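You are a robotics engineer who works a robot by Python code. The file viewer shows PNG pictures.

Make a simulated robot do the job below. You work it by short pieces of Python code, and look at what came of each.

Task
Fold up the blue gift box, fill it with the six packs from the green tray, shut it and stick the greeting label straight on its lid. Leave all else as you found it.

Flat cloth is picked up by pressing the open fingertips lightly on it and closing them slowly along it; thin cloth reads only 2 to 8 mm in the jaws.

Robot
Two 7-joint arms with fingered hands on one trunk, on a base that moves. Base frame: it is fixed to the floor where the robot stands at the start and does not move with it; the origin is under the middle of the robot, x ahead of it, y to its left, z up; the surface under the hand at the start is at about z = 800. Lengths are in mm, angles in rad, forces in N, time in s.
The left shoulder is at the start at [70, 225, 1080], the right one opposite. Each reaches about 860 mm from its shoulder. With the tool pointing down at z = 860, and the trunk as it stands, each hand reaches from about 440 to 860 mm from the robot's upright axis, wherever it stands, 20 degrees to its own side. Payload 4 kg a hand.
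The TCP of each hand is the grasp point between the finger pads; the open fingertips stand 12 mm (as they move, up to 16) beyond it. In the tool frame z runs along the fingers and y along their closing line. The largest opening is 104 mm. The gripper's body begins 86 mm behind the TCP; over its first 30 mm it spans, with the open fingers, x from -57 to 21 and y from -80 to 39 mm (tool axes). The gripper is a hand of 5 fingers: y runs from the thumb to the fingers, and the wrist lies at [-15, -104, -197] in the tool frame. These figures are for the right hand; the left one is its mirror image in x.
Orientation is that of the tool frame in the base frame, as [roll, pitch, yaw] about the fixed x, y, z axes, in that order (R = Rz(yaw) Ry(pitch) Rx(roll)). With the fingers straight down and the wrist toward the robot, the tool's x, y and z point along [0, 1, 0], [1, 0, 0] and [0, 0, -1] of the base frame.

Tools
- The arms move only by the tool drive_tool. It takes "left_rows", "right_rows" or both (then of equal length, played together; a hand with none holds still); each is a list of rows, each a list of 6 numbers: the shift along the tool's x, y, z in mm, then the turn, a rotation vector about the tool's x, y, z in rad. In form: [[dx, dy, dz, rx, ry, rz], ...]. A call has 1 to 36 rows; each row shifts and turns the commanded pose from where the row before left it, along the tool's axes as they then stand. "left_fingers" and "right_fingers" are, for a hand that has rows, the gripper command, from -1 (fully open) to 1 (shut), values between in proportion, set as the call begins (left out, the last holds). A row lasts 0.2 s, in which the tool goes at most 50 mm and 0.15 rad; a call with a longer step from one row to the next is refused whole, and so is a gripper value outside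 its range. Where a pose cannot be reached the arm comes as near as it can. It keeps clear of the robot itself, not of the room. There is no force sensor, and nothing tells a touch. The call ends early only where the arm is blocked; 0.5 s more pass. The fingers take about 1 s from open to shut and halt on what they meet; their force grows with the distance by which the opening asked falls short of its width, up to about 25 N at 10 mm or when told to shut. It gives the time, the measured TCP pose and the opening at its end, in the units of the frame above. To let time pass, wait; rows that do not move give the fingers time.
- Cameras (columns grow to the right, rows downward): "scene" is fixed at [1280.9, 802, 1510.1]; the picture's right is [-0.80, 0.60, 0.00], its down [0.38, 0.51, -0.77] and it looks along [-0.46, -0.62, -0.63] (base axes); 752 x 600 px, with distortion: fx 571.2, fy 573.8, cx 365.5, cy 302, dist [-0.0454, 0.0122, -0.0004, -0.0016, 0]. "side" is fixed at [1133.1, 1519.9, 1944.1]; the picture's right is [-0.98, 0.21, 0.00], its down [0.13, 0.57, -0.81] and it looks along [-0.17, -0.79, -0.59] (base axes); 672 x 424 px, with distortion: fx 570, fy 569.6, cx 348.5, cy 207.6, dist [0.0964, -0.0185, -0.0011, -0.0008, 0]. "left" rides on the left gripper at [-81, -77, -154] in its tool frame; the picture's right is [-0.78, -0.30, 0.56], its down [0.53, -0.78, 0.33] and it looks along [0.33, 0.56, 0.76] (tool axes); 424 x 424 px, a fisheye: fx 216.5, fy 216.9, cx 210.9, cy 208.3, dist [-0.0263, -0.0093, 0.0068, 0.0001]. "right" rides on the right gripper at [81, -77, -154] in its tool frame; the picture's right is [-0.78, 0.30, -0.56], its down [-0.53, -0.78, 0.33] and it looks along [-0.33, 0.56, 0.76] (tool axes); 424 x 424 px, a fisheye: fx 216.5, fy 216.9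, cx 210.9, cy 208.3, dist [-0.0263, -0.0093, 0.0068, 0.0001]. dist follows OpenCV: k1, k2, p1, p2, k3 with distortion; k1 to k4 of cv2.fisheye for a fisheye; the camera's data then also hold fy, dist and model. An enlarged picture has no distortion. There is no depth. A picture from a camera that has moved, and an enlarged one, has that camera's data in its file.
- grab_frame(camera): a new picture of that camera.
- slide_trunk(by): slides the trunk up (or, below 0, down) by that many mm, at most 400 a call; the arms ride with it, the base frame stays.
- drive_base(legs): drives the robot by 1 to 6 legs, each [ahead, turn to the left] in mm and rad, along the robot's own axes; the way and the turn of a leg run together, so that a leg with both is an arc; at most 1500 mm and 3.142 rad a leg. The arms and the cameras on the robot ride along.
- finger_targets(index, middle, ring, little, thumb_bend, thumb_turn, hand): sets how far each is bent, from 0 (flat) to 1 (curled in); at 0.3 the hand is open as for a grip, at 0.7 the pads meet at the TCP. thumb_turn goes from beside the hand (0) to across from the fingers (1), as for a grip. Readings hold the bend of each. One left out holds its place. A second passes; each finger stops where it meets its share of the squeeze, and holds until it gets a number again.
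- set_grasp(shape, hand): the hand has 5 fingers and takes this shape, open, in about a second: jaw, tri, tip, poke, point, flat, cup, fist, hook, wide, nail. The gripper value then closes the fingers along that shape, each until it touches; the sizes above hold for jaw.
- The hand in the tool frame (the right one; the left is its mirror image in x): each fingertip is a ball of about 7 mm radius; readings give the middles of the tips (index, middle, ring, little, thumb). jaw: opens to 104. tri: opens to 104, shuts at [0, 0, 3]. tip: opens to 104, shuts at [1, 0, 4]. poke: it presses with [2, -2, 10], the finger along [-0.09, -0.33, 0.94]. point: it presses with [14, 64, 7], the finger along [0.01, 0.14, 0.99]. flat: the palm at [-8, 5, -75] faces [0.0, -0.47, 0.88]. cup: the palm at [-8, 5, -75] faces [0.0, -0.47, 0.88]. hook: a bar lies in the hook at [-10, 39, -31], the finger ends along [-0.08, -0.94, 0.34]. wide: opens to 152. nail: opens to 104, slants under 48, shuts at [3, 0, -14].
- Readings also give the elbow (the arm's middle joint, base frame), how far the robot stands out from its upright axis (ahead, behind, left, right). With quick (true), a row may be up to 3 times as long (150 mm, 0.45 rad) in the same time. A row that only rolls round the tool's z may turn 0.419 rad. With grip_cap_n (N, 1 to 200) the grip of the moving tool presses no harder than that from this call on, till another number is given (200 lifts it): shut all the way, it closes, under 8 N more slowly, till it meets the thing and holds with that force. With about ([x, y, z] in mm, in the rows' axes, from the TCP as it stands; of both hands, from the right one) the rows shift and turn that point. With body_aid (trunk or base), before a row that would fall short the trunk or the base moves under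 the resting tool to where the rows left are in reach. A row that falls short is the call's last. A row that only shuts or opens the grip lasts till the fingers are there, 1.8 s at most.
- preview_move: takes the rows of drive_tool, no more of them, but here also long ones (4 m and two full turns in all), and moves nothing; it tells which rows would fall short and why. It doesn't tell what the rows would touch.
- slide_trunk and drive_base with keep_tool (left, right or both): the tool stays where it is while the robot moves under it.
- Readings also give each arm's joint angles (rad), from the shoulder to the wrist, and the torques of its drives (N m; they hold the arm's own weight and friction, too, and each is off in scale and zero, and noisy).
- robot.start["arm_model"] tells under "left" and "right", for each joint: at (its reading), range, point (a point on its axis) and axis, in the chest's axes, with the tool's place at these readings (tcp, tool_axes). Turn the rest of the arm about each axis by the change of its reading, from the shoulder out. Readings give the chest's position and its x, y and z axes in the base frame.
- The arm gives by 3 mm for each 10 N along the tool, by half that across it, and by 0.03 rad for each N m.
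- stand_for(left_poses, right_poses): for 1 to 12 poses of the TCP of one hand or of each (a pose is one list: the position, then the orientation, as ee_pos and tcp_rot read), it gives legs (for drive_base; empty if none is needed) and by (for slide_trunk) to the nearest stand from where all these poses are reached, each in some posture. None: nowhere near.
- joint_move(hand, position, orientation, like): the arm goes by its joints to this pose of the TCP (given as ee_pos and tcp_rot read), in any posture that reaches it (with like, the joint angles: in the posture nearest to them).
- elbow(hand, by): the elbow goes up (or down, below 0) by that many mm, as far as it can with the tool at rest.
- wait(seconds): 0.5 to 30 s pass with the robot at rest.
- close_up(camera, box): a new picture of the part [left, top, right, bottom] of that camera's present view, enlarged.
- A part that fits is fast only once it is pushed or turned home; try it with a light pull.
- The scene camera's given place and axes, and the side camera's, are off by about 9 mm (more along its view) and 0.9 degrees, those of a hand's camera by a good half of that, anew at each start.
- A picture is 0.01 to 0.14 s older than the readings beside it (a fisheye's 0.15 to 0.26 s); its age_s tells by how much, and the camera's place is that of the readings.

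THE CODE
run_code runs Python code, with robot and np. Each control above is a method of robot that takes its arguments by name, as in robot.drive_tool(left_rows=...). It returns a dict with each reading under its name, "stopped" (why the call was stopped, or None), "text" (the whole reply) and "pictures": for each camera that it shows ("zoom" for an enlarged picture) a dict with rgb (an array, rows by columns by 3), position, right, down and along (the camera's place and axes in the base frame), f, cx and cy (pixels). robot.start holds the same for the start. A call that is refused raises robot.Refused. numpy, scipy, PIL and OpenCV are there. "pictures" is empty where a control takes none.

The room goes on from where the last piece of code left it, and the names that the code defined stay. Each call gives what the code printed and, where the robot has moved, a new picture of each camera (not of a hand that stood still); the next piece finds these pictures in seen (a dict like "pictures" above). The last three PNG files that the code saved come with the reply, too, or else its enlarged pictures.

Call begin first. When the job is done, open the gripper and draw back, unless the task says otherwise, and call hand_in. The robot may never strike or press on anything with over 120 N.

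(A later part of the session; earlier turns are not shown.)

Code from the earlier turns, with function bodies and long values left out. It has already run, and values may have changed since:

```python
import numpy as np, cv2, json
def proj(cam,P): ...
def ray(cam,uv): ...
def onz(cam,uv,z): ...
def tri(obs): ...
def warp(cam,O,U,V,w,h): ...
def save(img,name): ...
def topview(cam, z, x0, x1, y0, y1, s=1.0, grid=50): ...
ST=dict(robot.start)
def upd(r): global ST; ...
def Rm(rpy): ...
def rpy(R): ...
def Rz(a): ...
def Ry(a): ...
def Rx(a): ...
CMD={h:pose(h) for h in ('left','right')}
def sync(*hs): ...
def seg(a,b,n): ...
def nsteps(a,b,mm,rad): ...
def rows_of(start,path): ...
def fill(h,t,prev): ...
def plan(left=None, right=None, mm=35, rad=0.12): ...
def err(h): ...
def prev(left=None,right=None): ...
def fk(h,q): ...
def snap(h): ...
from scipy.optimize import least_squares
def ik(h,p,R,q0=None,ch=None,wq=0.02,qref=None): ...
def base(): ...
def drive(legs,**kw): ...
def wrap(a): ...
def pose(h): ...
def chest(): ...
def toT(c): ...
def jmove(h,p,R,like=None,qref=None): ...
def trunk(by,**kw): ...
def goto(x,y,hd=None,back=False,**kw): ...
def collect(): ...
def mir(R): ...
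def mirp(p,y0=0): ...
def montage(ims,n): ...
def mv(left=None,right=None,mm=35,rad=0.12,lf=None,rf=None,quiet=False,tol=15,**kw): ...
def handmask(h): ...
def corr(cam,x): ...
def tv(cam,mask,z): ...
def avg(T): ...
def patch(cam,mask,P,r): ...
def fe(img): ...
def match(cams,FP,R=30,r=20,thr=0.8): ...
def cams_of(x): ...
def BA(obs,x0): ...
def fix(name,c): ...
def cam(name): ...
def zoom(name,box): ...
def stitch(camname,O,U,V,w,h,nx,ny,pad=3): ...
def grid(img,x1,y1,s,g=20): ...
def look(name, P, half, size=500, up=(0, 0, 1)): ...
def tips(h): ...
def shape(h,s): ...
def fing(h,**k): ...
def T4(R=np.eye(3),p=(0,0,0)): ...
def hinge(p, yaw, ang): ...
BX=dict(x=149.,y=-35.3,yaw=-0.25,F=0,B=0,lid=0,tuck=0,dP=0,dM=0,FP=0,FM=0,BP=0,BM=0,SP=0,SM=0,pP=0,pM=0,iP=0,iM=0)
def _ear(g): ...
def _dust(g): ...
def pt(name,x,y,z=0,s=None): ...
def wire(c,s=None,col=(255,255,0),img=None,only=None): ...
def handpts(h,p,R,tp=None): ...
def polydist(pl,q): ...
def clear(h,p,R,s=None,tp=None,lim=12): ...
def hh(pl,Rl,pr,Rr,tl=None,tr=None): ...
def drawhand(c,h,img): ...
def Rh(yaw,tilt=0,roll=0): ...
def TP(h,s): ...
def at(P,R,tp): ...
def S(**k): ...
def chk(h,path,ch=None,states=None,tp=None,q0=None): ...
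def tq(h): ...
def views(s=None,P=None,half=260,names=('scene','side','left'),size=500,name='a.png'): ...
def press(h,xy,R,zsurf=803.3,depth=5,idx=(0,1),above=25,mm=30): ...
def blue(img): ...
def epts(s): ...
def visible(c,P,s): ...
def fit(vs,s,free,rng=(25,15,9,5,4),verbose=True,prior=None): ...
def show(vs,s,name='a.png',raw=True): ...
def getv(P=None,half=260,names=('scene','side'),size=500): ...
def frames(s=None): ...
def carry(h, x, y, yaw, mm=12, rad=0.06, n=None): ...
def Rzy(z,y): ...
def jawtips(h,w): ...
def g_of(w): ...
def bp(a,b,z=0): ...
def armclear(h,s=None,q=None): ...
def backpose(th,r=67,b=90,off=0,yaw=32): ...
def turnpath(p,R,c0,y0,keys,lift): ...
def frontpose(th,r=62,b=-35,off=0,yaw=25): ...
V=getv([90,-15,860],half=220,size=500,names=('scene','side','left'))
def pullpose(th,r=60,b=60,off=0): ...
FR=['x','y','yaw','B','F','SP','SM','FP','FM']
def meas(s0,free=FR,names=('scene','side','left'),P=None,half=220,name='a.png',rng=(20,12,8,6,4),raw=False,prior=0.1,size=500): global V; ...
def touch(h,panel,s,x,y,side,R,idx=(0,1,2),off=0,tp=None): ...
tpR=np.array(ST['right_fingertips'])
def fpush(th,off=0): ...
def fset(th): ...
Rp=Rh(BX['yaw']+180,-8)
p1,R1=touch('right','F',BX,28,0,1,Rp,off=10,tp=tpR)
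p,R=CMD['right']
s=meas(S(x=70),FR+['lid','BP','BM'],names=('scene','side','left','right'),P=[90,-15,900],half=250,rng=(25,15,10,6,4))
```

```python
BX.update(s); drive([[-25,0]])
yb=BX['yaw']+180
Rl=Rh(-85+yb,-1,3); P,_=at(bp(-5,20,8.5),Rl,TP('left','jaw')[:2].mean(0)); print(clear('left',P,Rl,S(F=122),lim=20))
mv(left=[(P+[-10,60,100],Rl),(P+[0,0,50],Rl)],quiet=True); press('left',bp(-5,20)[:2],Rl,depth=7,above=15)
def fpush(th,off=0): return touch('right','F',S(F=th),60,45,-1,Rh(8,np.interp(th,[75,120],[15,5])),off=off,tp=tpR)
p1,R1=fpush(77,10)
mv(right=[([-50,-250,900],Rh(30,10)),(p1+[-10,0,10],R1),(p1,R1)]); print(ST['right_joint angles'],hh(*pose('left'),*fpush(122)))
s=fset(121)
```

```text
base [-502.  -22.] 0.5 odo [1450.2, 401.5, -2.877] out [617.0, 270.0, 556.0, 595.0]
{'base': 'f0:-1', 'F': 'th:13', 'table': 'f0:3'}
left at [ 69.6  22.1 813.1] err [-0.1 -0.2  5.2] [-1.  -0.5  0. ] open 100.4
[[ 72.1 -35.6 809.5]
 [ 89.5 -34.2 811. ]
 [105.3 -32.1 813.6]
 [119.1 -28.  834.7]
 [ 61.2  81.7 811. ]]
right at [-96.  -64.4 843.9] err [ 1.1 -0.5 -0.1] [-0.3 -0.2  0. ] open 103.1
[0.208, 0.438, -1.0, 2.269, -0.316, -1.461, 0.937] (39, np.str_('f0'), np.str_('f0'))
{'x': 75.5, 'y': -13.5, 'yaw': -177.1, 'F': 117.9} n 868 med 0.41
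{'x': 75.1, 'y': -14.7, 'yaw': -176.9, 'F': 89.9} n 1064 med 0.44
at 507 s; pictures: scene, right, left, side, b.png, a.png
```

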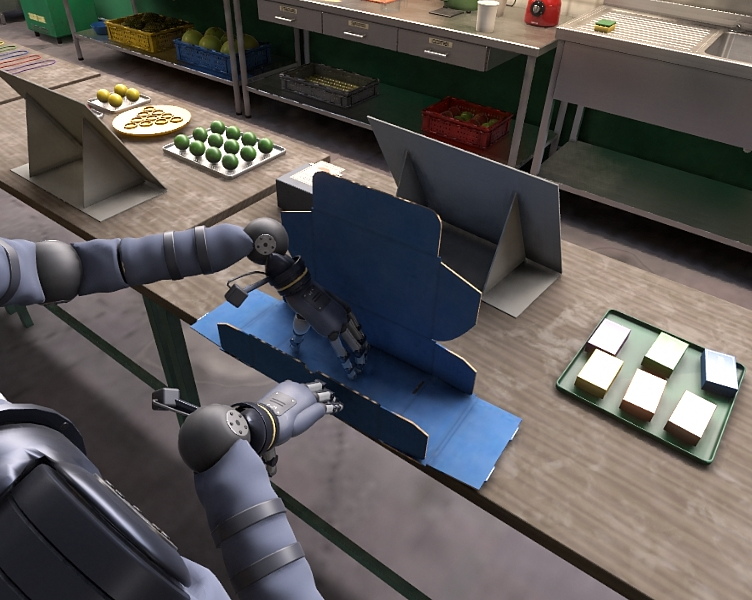

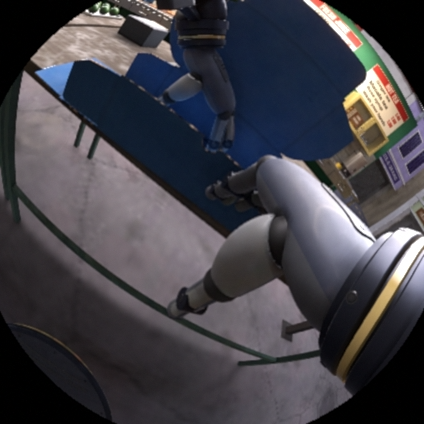

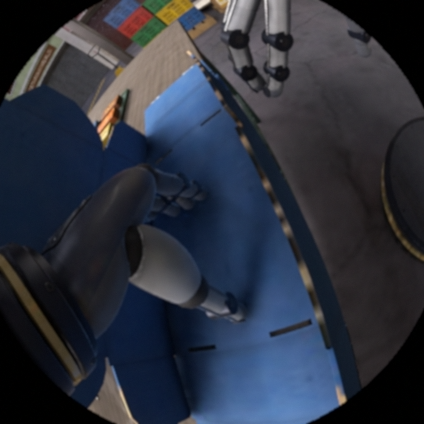

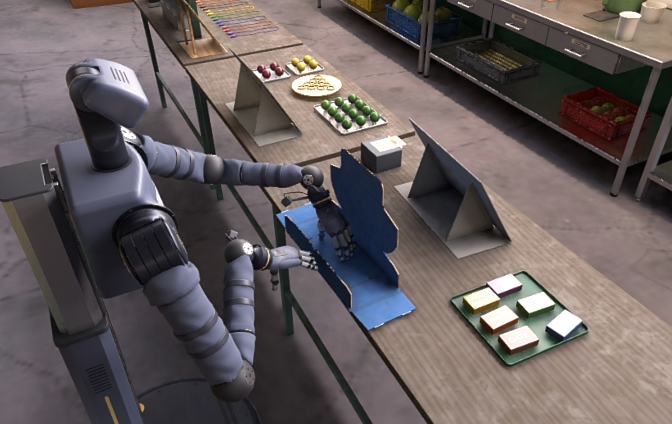

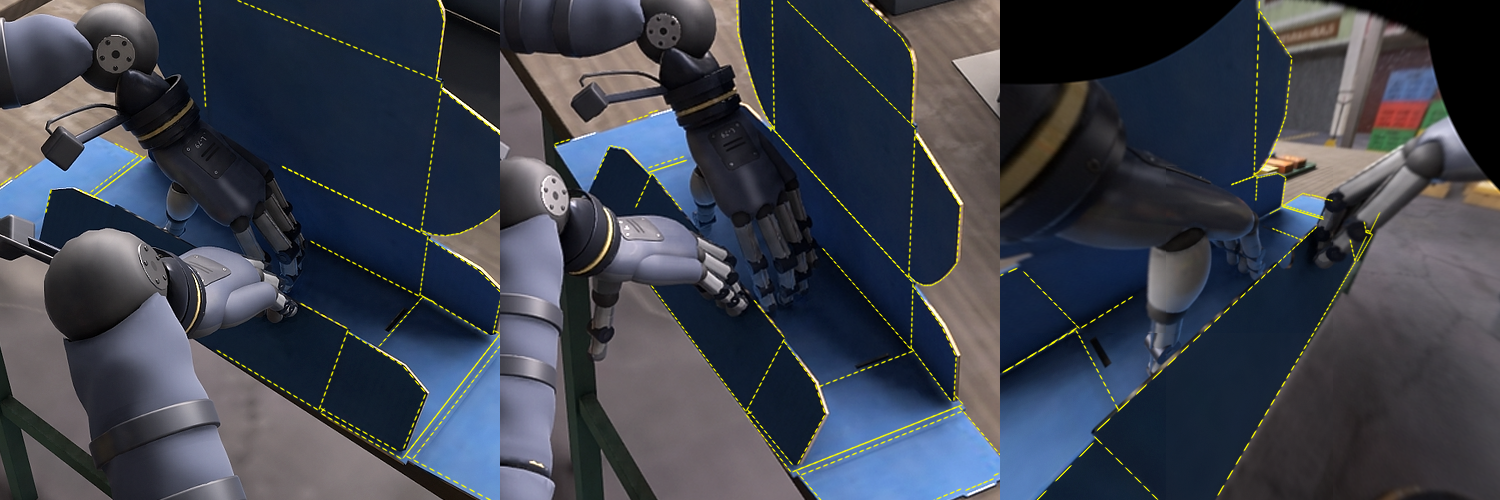

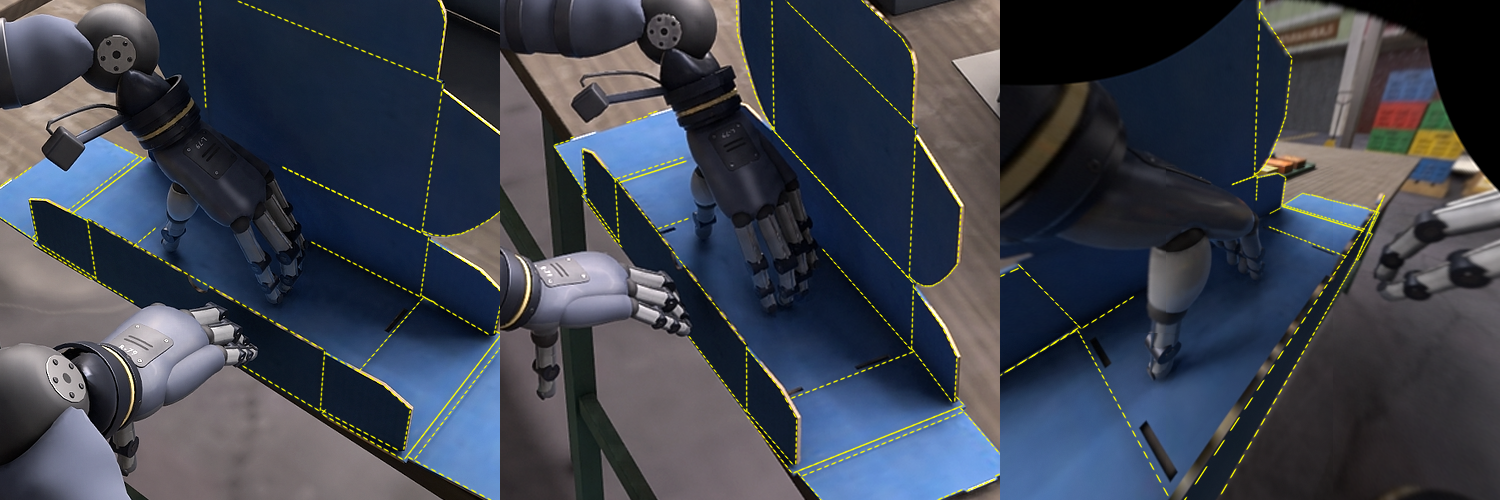

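```python
BX.update(s); BX['F']=91
p,R=CMD['right']; mv(right=[(p+[-10,-150,20],Rh(30,15))],quiet=True); shape('right','point'); tpR=np.array(ST['right_fingertips']); print(tpR)
def earpose(h,e,ph,off=0,x=60,z=42):
    g=1 if h=='right' else -1; yb=BX['yaw']+180
    yaw=np.interp(ph,[0,60,125],[38,65,95]) if e[0]=='F' else np.interp(ph,[0,50,125],[88,88,70])
    sg={'FP':-1,'FM':1,'BP':1,'BM':-1}[e]
    return touch(h,e,S(**{e:ph}),x,z*sg,-1,Rh(g*yaw+yb,18),idx=(0,),off=off,tp=tpR if h=='right' else tpL)
ch=(np.array([-425,-22,1200.]),np.eye(3))
for e in('FP','BP'):
    phs=[0,30,60,90,120]; W=[earpose('right',e,t) for t in phs]
    chk('right',W,ch,[S(**{'FP':95,e:t}) for t in phs],tpR); print(hh(*pose('left'),*W[-1]))
```

```text
[[ 13.4  61.1   1.9]
 [ -9.8  -7.2 -52.2]
 [-25.  -10.  -59.8]
 [-38.1 -10.5 -60.6]
 [ 17.   36.8 -23.5]]
0 p [ -40. -254.  828.] q [-0.26, 1.31, -0.44, 2.21, 0.65, -0.26, 0.29] e 0 0 elb [-362. -563. 1104.] {'FP': 'f0:-0'}
1 p [   4. -255.  828.] q [-0.16, 0.86, -0.1, 1.99, 1.45, -0.84, -0.81] e 0 0 elb [-371. -496.  984.] {'FP': 'f0:-0'}
2 p [  41. -239.  827.] q [0.12, 0.74, -0.21, 1.76, 1.55, -1.12, -1.04] e 0 0 elb [-306. -467.  959.] {'FP': 'f0:-0'}
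3 p [  66. -210.  827.] q [0.35, 0.63, -0.32, 1.56, 1.59, -1.34, -1.22] e 0 0 elb [-244. -436.  953.] {'FP': 'f0:0'}
4 p [  75. -176.  827.] q [0.52, 0.52, -0.42, 1.39, 1.59, -1.52, -1.37] e 0 0 elb [-196. -404.  957.] {'FP': 'f0:-0'}
(71, np.str_('f0'), np.str_('f0'))
0 p [ 188. -254.  828.] q [0.92, 0.38, -0.35, 0.59, 1.46, -1.64, -1.73] e 0 0 elb [ -97. -364. 1029.] {'BP': 'f0:-0'}
1 p [ 156. -252.  827.] q [0.76, 0.46, -0.35, 0.88, 1.53, -1.62, -1.6] e 0 0 elb [-135. -388.  998.] {'BP': 'f0:0'}
2 p [ 128. -235.  826.] q [0.62, 0.52, -0.35, 1.14, 1.57, -1.54, -1.46] e 0 0 elb [-171. -404.  974.] {'BP': 'f0:-0'}
3 p [ 107. -208.  826.] q [0.48, 0.56, -0.36, 1.39, 1.56, -1.37, -1.26] e 0 0 elb [-208. -417.  958.] {'BP': 'f0:0'}
4 p [ 101. -177.  826.] q [0.42, 0.59, -0.42, 1.54, 1.5, -1.18, -1.08] e 0 0 elb [-225. -423.  952.] {'FP': 'th:10', 'BP': 'f0:-0', 'dP': 'f3:9'}
(71, np.str_('f1'), np.str_('f0'))
at 510 s; pictures: scene, right, side
```

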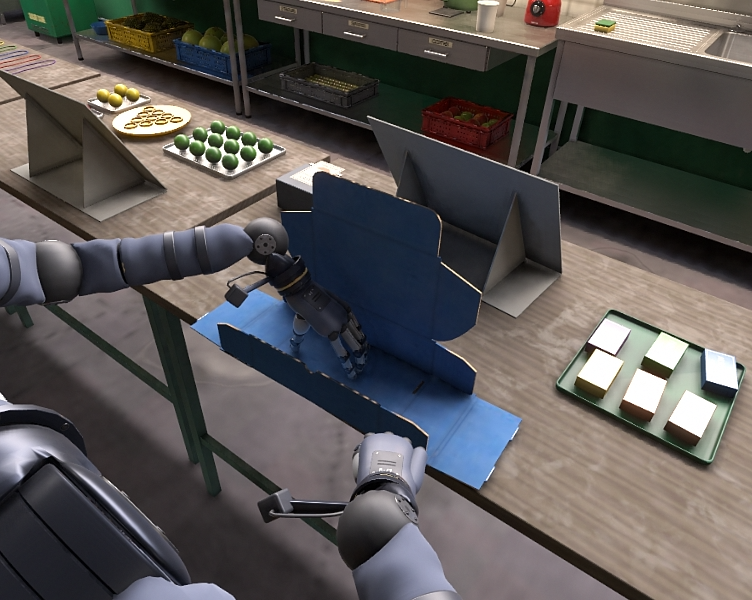

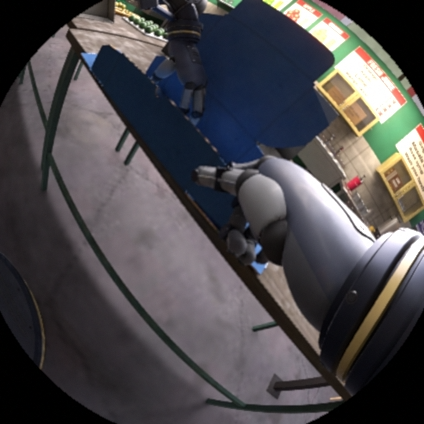

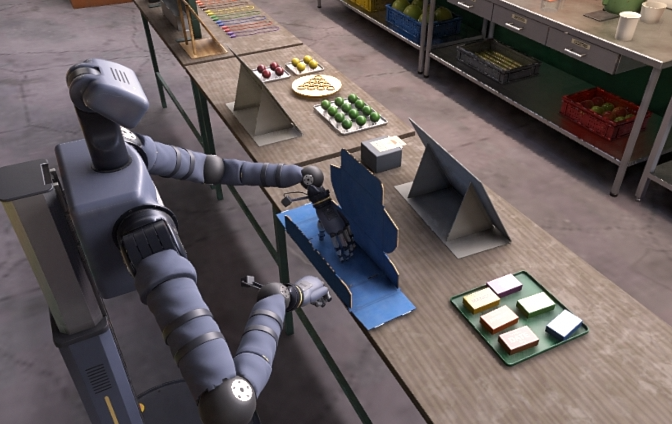

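```python
mv(right=[earpose('right','FP',0,off=14)]); print(ST['right_joint angles'])
mv(right=[earpose('right','FP',t) for t in (0,15,30,45,60,75,90,105,118)],mm=9); print(ST['right_joint angles'])
s=meas(S(FP=115),['x','y','yaw','F','FP'],name='b.png',P=[60,-120,850],half=160,names=('scene','left','right'))
robot.wait(seconds=1)
mv(right=[earpose('right','FP',t) for t in (105,90,75)]+[earpose('right','FP',70,off=20)],mm=9)
s=meas(dict(s,FP=90),['x','y','yaw','F','FP'],P=[60,-120,850],half=160,names=('scene','left','right'),rng=(30,20,12,8,5))
```

```text
right at [ -53.2 -255.2  827.8] err [ 0.4 -0.5 -0.5] [ 0.  -0.   0.2] open 0.0
[0.468, 1.306, -1.093, 2.046, 0.777, -0.22, 0.3]
right at [  75.9 -178.5  827.3] err [0.7 0.  0.4] [ 0.  -0.5  0.1] open 0.0
[1.049, 0.613, -1.269, 0.965, 2.231, -1.22, -1.644]
{'x': 74.0, 'y': -13.9, 'yaw': -176.4, 'F': 88.6, 'FP': 118.0} n 508 med 0.65
right at [  46.9 -250.4  828. ] err [ 1.4 -0.8  0.9] [-0.  -0.4 -0.1] open 0.0
{'x': 74.6, 'y': -14.4, 'yaw': -176.9, 'F': 86.7, 'FP': 84.9} n 676 med 0.86
at 521 s; pictures: scene, right, side, b.png, a.png
```

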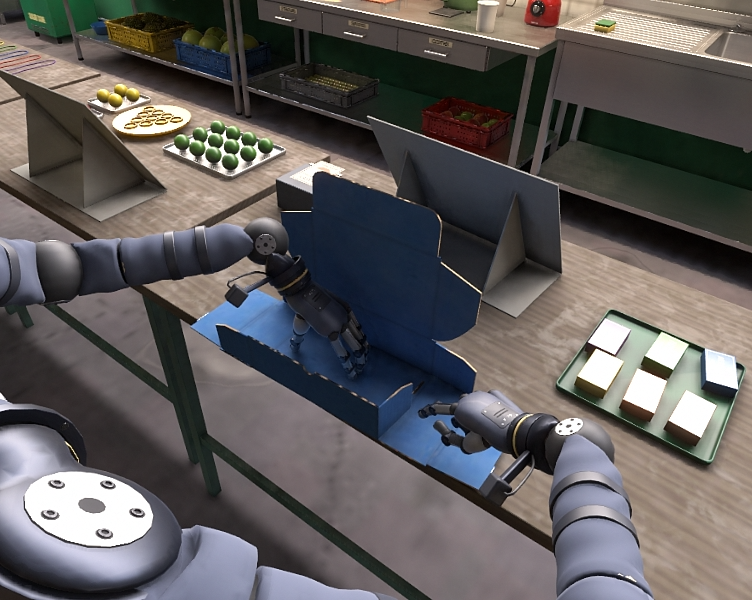

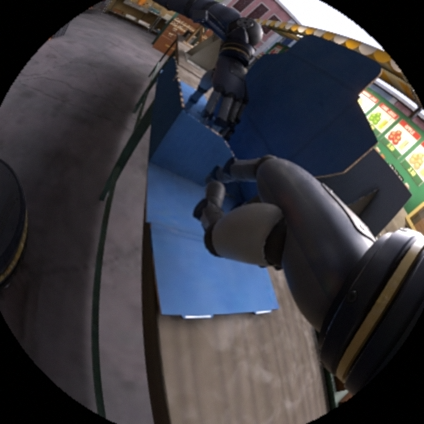

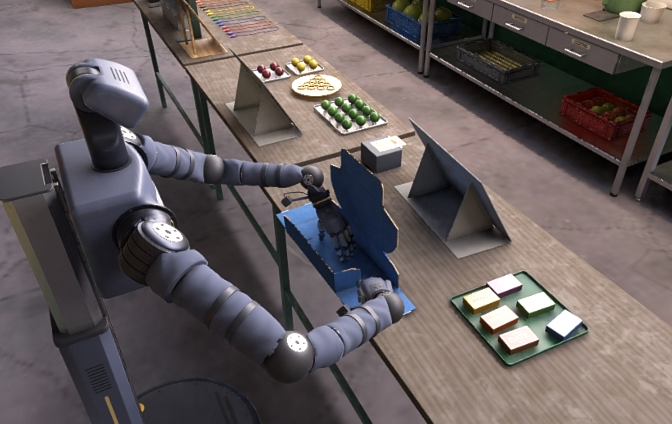

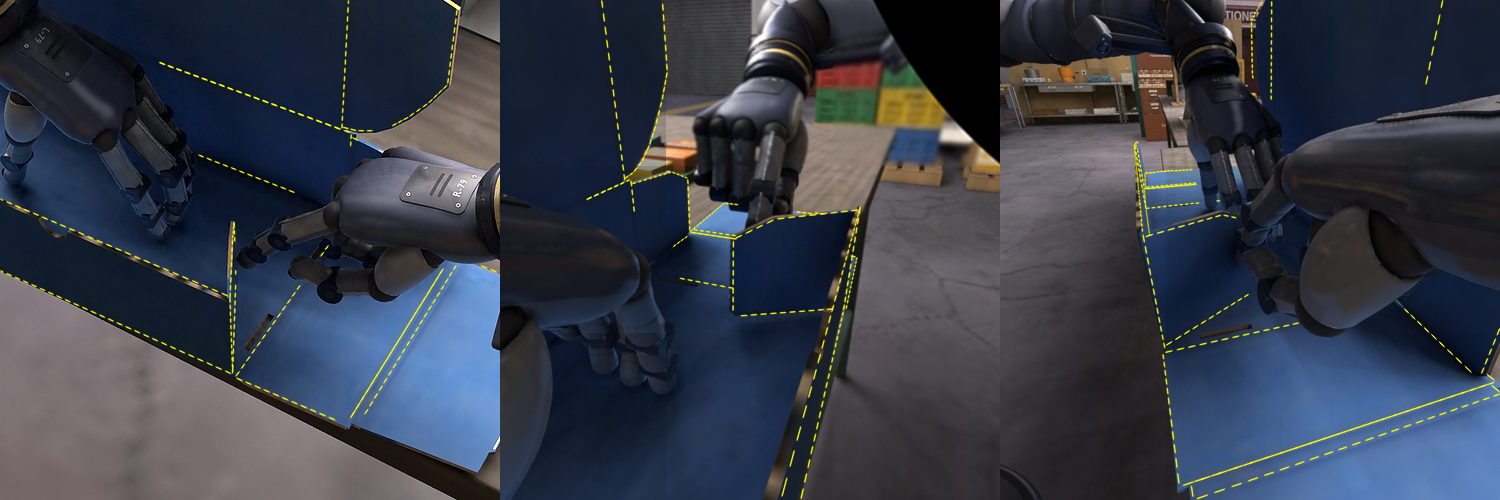

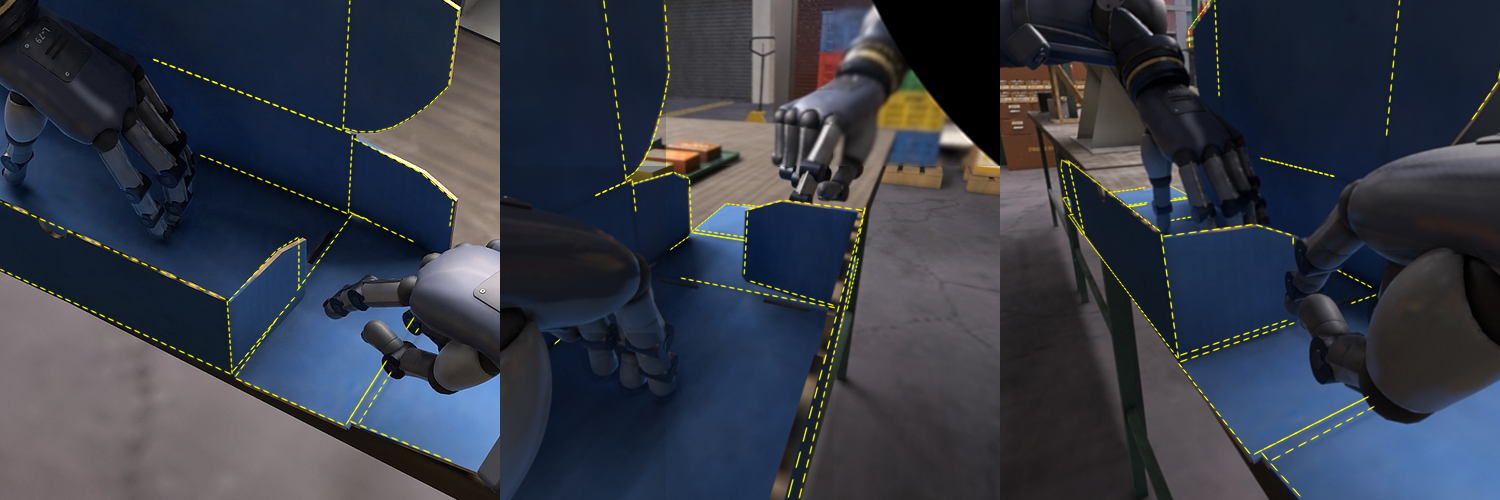

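```python
BX.update(s); BX['FP']=83; BX['F']=88
mv(right=[([70,-300,850],Rh(80,18))],quiet=True)
c=dict(CMD); drive([[75,0]],keep_tool='both'); CMD['left']=c['left']; print(err('left'),tips('left')[:2])
p0,R0=earpose('right','BP',2,off=10,x=62)
W=[(p0+[0,-45,0],R0),(p0,R0)]
chk('right',plan(right=W,mm=40)['right'],q0=np.array(ST['right_joint angles']))
mv(right=W,mm=20)
mv(right=[earpose('right','BP',t,x=61) for t in (2,15,30,45,60,75,90,105,119)],mm=9); print(ST['right_joint angles'])
s=meas(S(BP=117),['x','y','yaw','F','B','FP','BP'],name='b.png',P=[80,-120,850],half=160,names=('scene','left','right'))
robot.wait(seconds=1)
mv(right=[earpose('right','BP',t) for t in (105,90,75)]+[earpose('right','BP',72,off=25)],mm=9)
mv(right=[([60,-300,880],Rh(80,10))],quiet=True)
s=meas(dict(s,BP=84),['x','y','yaw','F','B','FP','BP','lid'],P=[80,-120,870],half=160,names=('scene','left','right'),rng=(20,12,8,5))
```

```text
base [-432.  -22.] 0.5 odo [1374.9, 387.6, -2.882] out [560.0, 270.0, 452.0, 582.0]
(array([-0.4, -0.4,  6.4]), array([-1.2, -0.7,  0.3])) [[ 72.1 -35.8 811. ]
 [ 89.6 -33.9 810.9]]
0 p [ 102. -301.  846.] q [0.51, 0.65, -0.21, 1.25, 1.63, -1.56, -1.41] e 0 0 elb [-212. -442.  979.] {}
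1 p [ 133. -301.  840.] q [0.66, 0.59, -0.27, 1.02, 1.59, -1.62, -1.53] e 0 0 elb [-172. -422.  993.] {}
2 p [ 164. -301.  834.] q [0.84, 0.5, -0.31, 0.71, 1.51, -1.67, -1.69] e 0 0 elb [-127. -396. 1020.] {}
3 p [ 196. -301.  829.] q [1.15, 0.37, -0.45, 0.13, 1.47, -1.66, -2.0] e 5 1 elb [ -68. -355. 1090.] {}
4 p [ 196. -278.  829.] q [1.15, 0.33, -0.29, 0.13, 1.31, -1.65, -1.99] e 1 0 elb [ -65. -345. 1089.] {}
5 p [ 196. -256.  829.] q [1.03, 0.34, -0.33, 0.38, 1.4, -1.64, -1.84] e 0 0 elb [ -81. -348. 1056.] {'BP': 'f0:12'}
MSG ['right hand out of reach, approached as far as the arm can: row 7 (row 7: the arm is stretched; short by 6.0 mm and 0.017 rad)']
right at [ 188.9 -299.9  829.4] err [ -6.7 -44.1   0.9] [ 0.1  0.1 -0.6]
Traceback (most recent call last):
  File "code75", line 8, in <module>
    mv(right=W,mm=20)
    ~~^^^^^^^^^^^^^^^
  File "code21", line 18, in mv
    sync(*paths); raise RuntimeError('stopped')
                  ^^^^^^^^^^^^^^^^^^^^^^^^^^^^^
RuntimeError: stopped
at 526 s; pictures: scene, right, side
```

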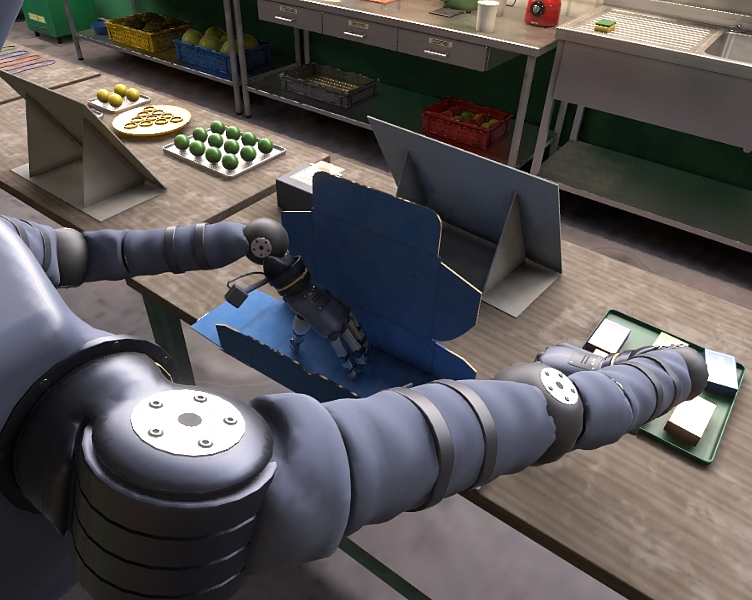

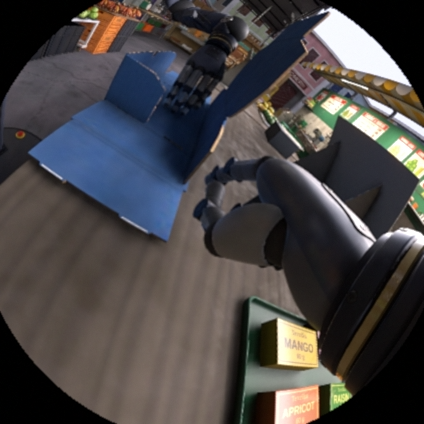

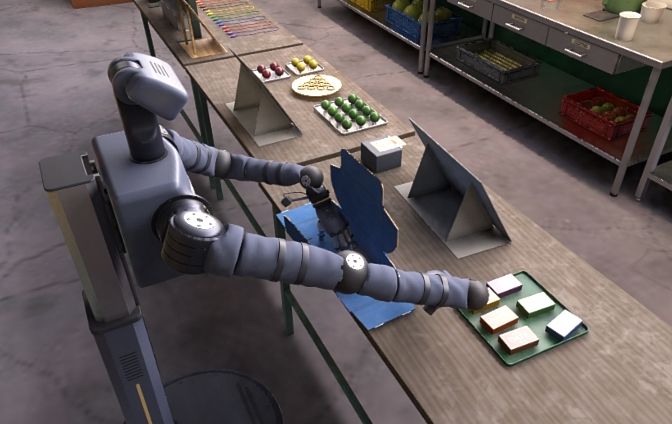

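```python
def earpose(h,e,ph,off=0,x=60,z=42):
    g=1 if h=='right' else -1; yb=BX['yaw']+180
    yaw=np.interp(ph,[0,60,125],[38,65,95]) if e[0]=='F' else np.interp(ph,[0,40,125],[79,88,70])
    sg={'FP':-1,'FM':1,'BP':1,'BM':-1}[e]
    return touch(h,e,S(**{e:ph}),x,z*sg,-1,Rh(g*yaw+yb,18),idx=(0,),off=off,tp=tpR if h=='right' else tpL)
p0,R0=earpose('right','BP',2,off=10,x=62)
mv(right=[(p0+[0,-42,0],R0),(p0,R0)],mm=15)
mv(right=[earpose('right','BP',t,x=61) for t in (2,15,30,45,60,75,90,105,119)],mm=9); print(ST['right_joint angles'])
s=meas(S(BP=117),['x','y','yaw','F','B','FP','BP'],name='b.png',P=[80,-120,850],half=160,names=('scene','left','right'))
robot.wait(seconds=1)
mv(right=[earpose('right','BP',t) for t in (105,90,75)]+[earpose('right','BP',72,off=25)],mm=9)
mv(right=[([60,-300,880],Rh(80,10))],quiet=True)
s=meas(dict(s,BP=84),['x','y','yaw','F','B','FP','BP','lid'],P=[80,-120,870],half=160,names=('scene','left','right'),rng=(20,12,8,5))
```

```text
right at [ 186.4 -257.2  829. ] err [-0.3  0.2  0.5] [-0.2 -0.1 -0.2] open 0.0
right at [ 100.2 -176.9  824.8] err [ 0.4  0.1 -0.9] [-0.  -0.   0.1] open 96.0
[0.885, 0.904, -1.262, 1.522, 2.091, -0.705, -1.229]
{'x': 78.5, 'y': -13.2, 'yaw': -177.6, 'F': 84.8, 'B': 89.7, 'FP': 79.1, 'BP': 108.5} n 114 med 0.47
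right at [ 124.8 -248.6  826.2] err [-0.2 -0.2  0.1] [-0.3  0.   0.2] open 0.2
{'x': 84.0, 'y': -6.7, 'yaw': -180.0, 'F': 83.1, 'B': 98.4, 'FP': 66.6, 'BP': 78.2, 'lid': -25.2} n 137 med 0.78
at 538 s; pictures: scene, right, side, b.png, a.png
```

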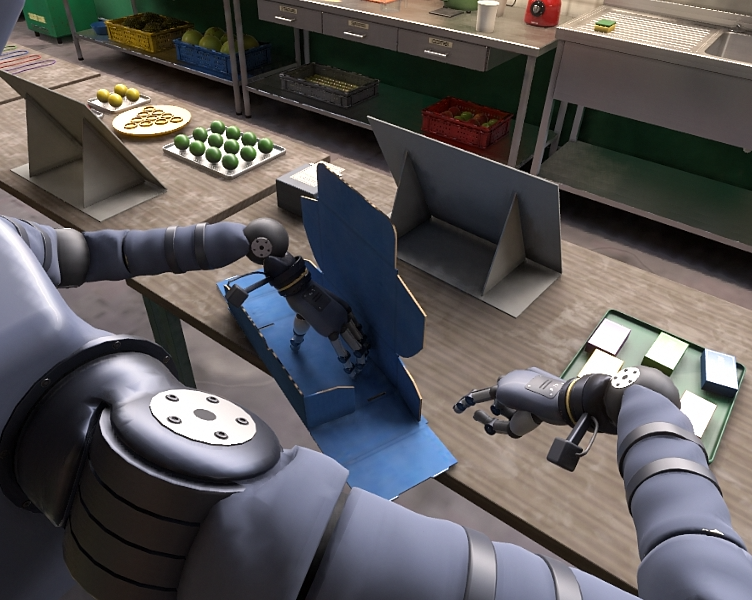

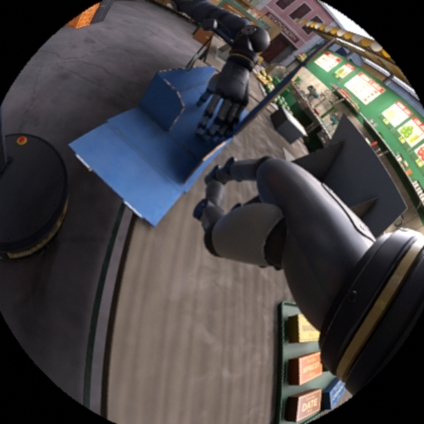

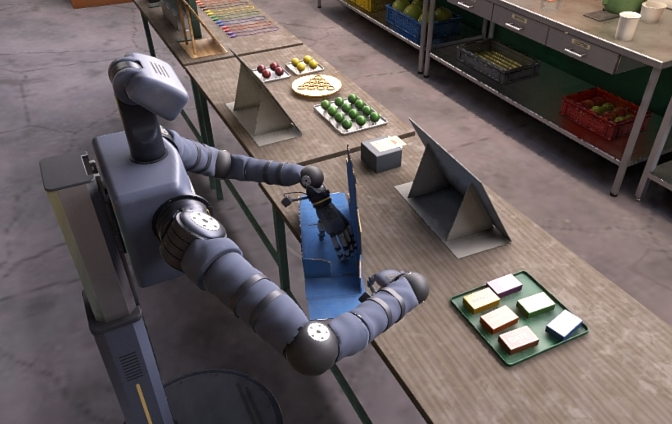

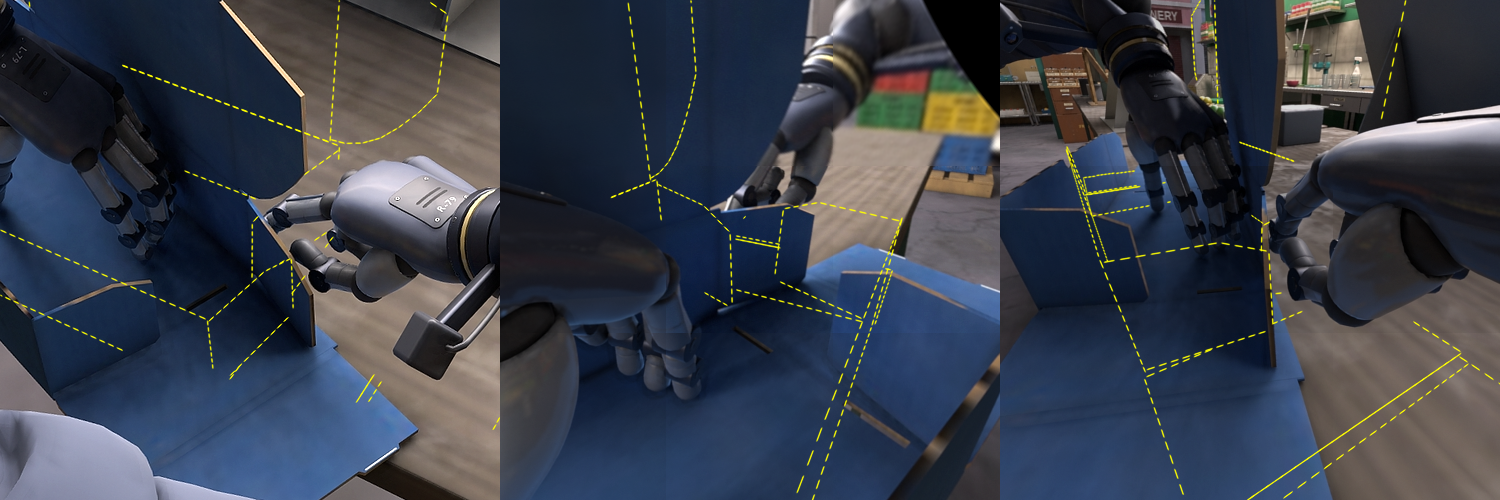

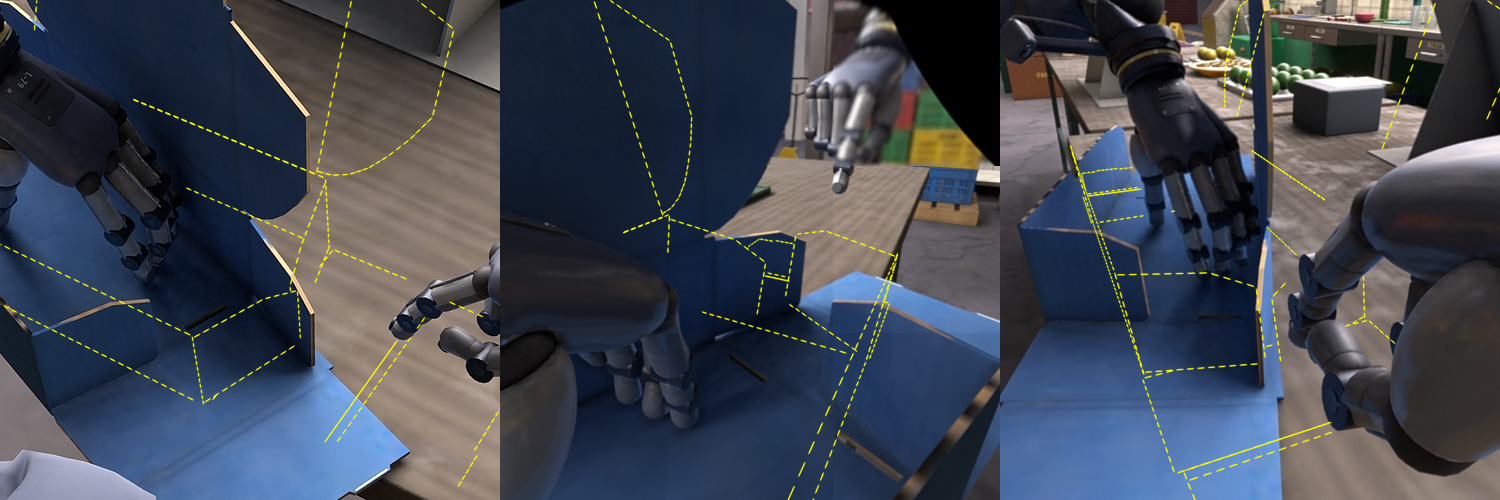

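```python
V=getv([60,-30,870],half=260,size=500,names=('scene','side','left','right'))
best=None
for x0,y0,w in ((60,-5,-208),(50,0,-212),(70,-5,-205),(55,-15,-210)):
    s=fit(V,S(x=x0,y=y0,yaw=w,BP=10,FP=83),['x','y','yaw','F','B','FP','BP','lid'],rng=(30,20,12,8,5),prior=0.1)
show(V,s,raw=False); print(err('left'),tips('left'),ST['left_joint torques'])
```

```text
{'x': 68.7, 'y': -0.1, 'yaw': -204.3, 'F': 77.0, 'B': 99.4, 'FP': 115.2, 'BP': 3.7, 'lid': -6.5} n 1114 med 1.06
{'x': 66.0, 'y': 2.6, 'yaw': -204.6, 'F': 79.2, 'B': 96.5, 'FP': 112.1, 'BP': 12.7, 'lid': -3.4} n 1110 med 1.04
{'x': 78.6, 'y': 34.5, 'yaw': -203.3, 'F': 81.1, 'B': 94.4, 'FP': 75.7, 'BP': 8.7, 'lid': -0.7} n 1508 med 0.96
{'x': 53.9, 'y': -25.5, 'yaw': -204.7, 'F': 78.9, 'B': 97.7, 'FP': 88.5, 'BP': -1.5, 'lid': -5.3} n 1082 med 1.11
(array([ 1. , -0.2,  5.2]), array([-1.1, -0.6,  0.1])) [[ 73.3 -35.5 809.7]
 [ 90.1 -34.6 810.9]
 [106.4 -32.  813.8]
 [119.6 -29.6 835.9]
 [ 62.2  81.7 810.8]] [14.07, 2.35, 7.25, 6.41, 0.46, 0.54, -0.04]
at 538 s; pictures: a.png
```

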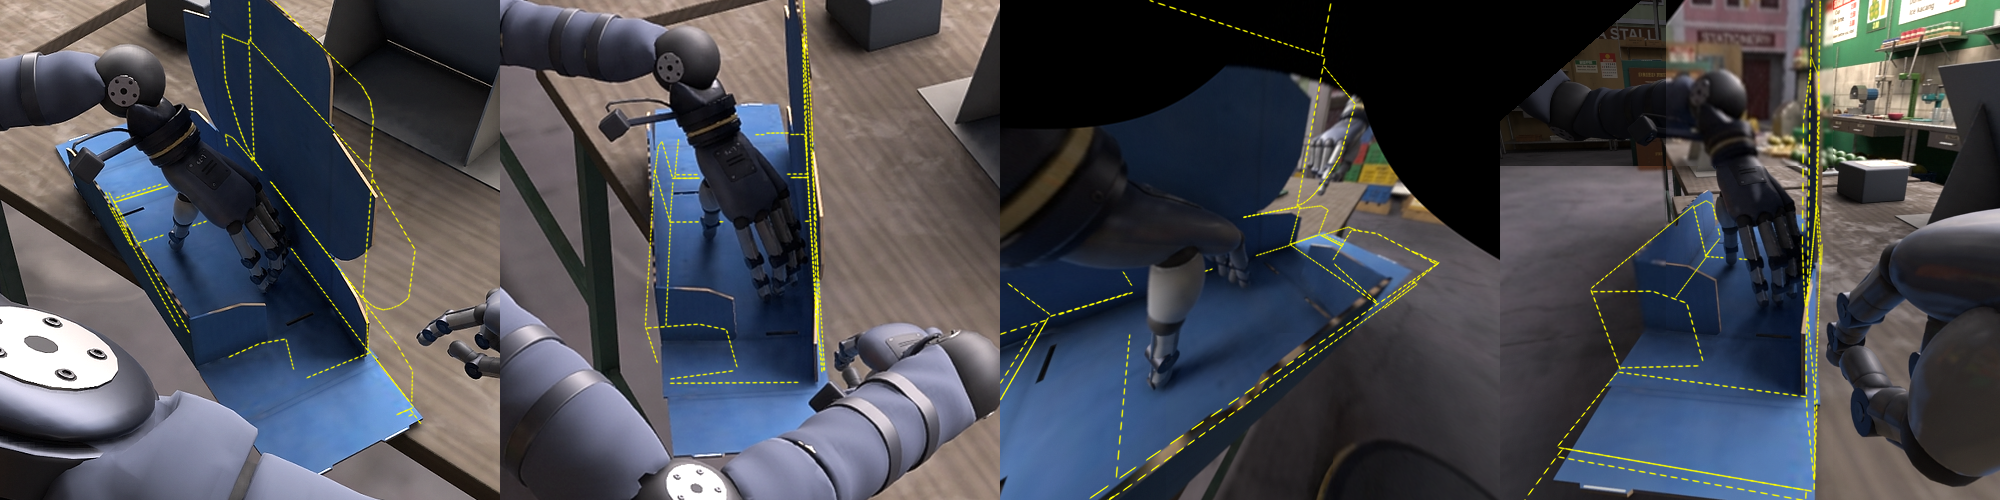

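```python
def pick(s,free,obs):
    def f(x):
        s2=dict(s); s2.update(zip(free,x))
        return np.concatenate([proj(c,pt(k,a,b,0,s2))-uv for c,k,a,b,uv in obs]+[0.02*(x-[s[k] for k in free])])
    o=least_squares(f,[s[k] for k in free]); s=dict(s); s.update(zip(free,map(float,o.x))); print({k:round(s[k],1) for k in free},np.round(o.fun[:2*len(obs)])); return s
s=pick(S(x=75,y=25,yaw=-203,BP=10),['x','y','yaw'],[(V['scene'],'iP',76,75.7,(422,418)),(V['side'],'iP',76,75.7,(322,458)),(V['side'],'iM',76,75.7,(152,110)),(V['scene'],'iM',76,75.7,(55,148))])
s=fit(V,s,['x','y','yaw','F','B','FP','BP','lid'],rng=(15,10,8,5),prior=0.1); show(V,s,raw=False)
```

```text
{'x': 62.6, 'y': 31.7, 'yaw': -201.2} [-1.  6.  3. -6.  0.  1. -1. -0.]
{'x': 69.6, 'y': 37.9, 'yaw': -200.8, 'F': 86.7, 'B': 93.6, 'FP': 81.3, 'BP': 8.4, 'lid': -1.2} n 1630 med 0.67
at 538 s; pictures: a.png
```

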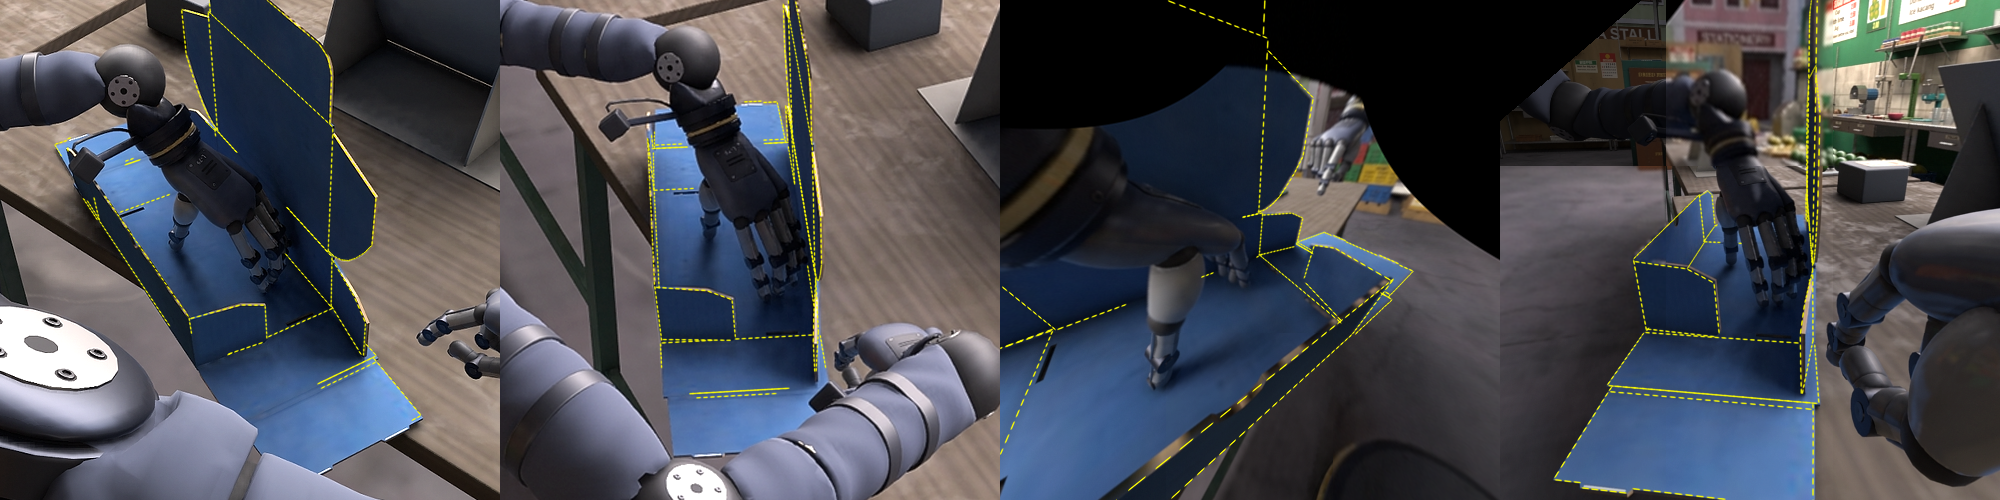

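```python
BX.update(s); yb=BX['yaw']+180
p,R=CMD['left']; mv(left=[(p+[0,0,22],R)],mm=8,quiet=True); shape('left','jaw')
Rl=Rh(-83+yb,-1,3); P,_=at(bp(2,22,8.5),Rl,TP('left','jaw')[:2].mean(0)); print(clear('left',P,Rl,lim=25),ik('left',P,Rl)[1])
press('left',bp(2,22)[:2],Rl,depth=9,above=14,mm=15)
s=meas(BX,['x','y','yaw','F','B','FP','BP','lid'],P=[60,-30,870],half=230,names=('scene','side','left','right'),rng=(12,8,5)); BX.update(s)
def bpush(th,off=0): return touch('right','B',S(B=th),62,-100,1,Rh(yb+45,10),idx=(0,),off=off,tp=tpR)
p1,R1=bpush(93,12)
W=[(p1+[-10,-40,90],R1),(p1+[0,0,60],R1),(p1,R1),bpush(83)]
chk('right',W,None,[BX]*3+[S(B=83)],q0=np.array(ST['right_joint angles'])); print([hh(*pose('left'),*w) for w in W])
```

```text
{'base': 'f0:-1', 'table': 'f0:3'} 0.00024475222348681406
left at [ 71.3  74.  813.3] err [ 0.3 -0.9  7.4] [-2.  -0.8  0. ] open 101.6
[[ 52.1  19.6 810.3]
 [ 68.4  14.6 811. ]
 [ 84.1  10.4 815. ]
 [ 97.    8.  837.3]
 [ 85.9 132.4 810.4]]
{'x': 69.7, 'y': 38.3, 'yaw': -200.8, 'F': 86.8, 'B': 93.5, 'FP': 80.9, 'BP': 8.3, 'lid': -1.1} n 1671 med 0.81
0 p [  28. -153.  945.] q [0.47, 0.78, -0.63, 2.36, 0.55, -1.37, 0.62] e 0 0 elb [-232. -467.  991.] {'dP': 'f0:-0'}
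1 p [  38. -113.  915.] q [0.47, 0.64, -0.74, 2.27, 0.4, -1.37, 0.62] e 0 0 elb [-220. -430.  965.] {'lid': 'f0:6', 'dP': 'f3:-4'}
2 p [  38. -113.  855.] q [0.32, 0.62, -0.75, 2.18, 0.28, -1.2, 0.58] e 0 0 elb [-255. -425.  944.] {'B': 'f0:9', 'lid': 'f0:8', 'dP': 'f3:-1'}
3 p [  60. -121.  857.] q [0.37, 0.63, -0.73, 2.12, 0.34, -1.17, 0.55] e 0 0 elb [-244. -426.  950.] {'B': 'f0:-1', 'lid': 'f0:0', 'dP': 'f3:-2'}
[(138, np.str_('f3'), np.str_('f0')), (88, np.str_('f3'), np.str_('f0')), (69, np.str_('f3'), np.str_('f0')), (78, np.str_('f3'), np.str_('f0'))]
at 542 s; pictures: scene, left, side, a.png
```

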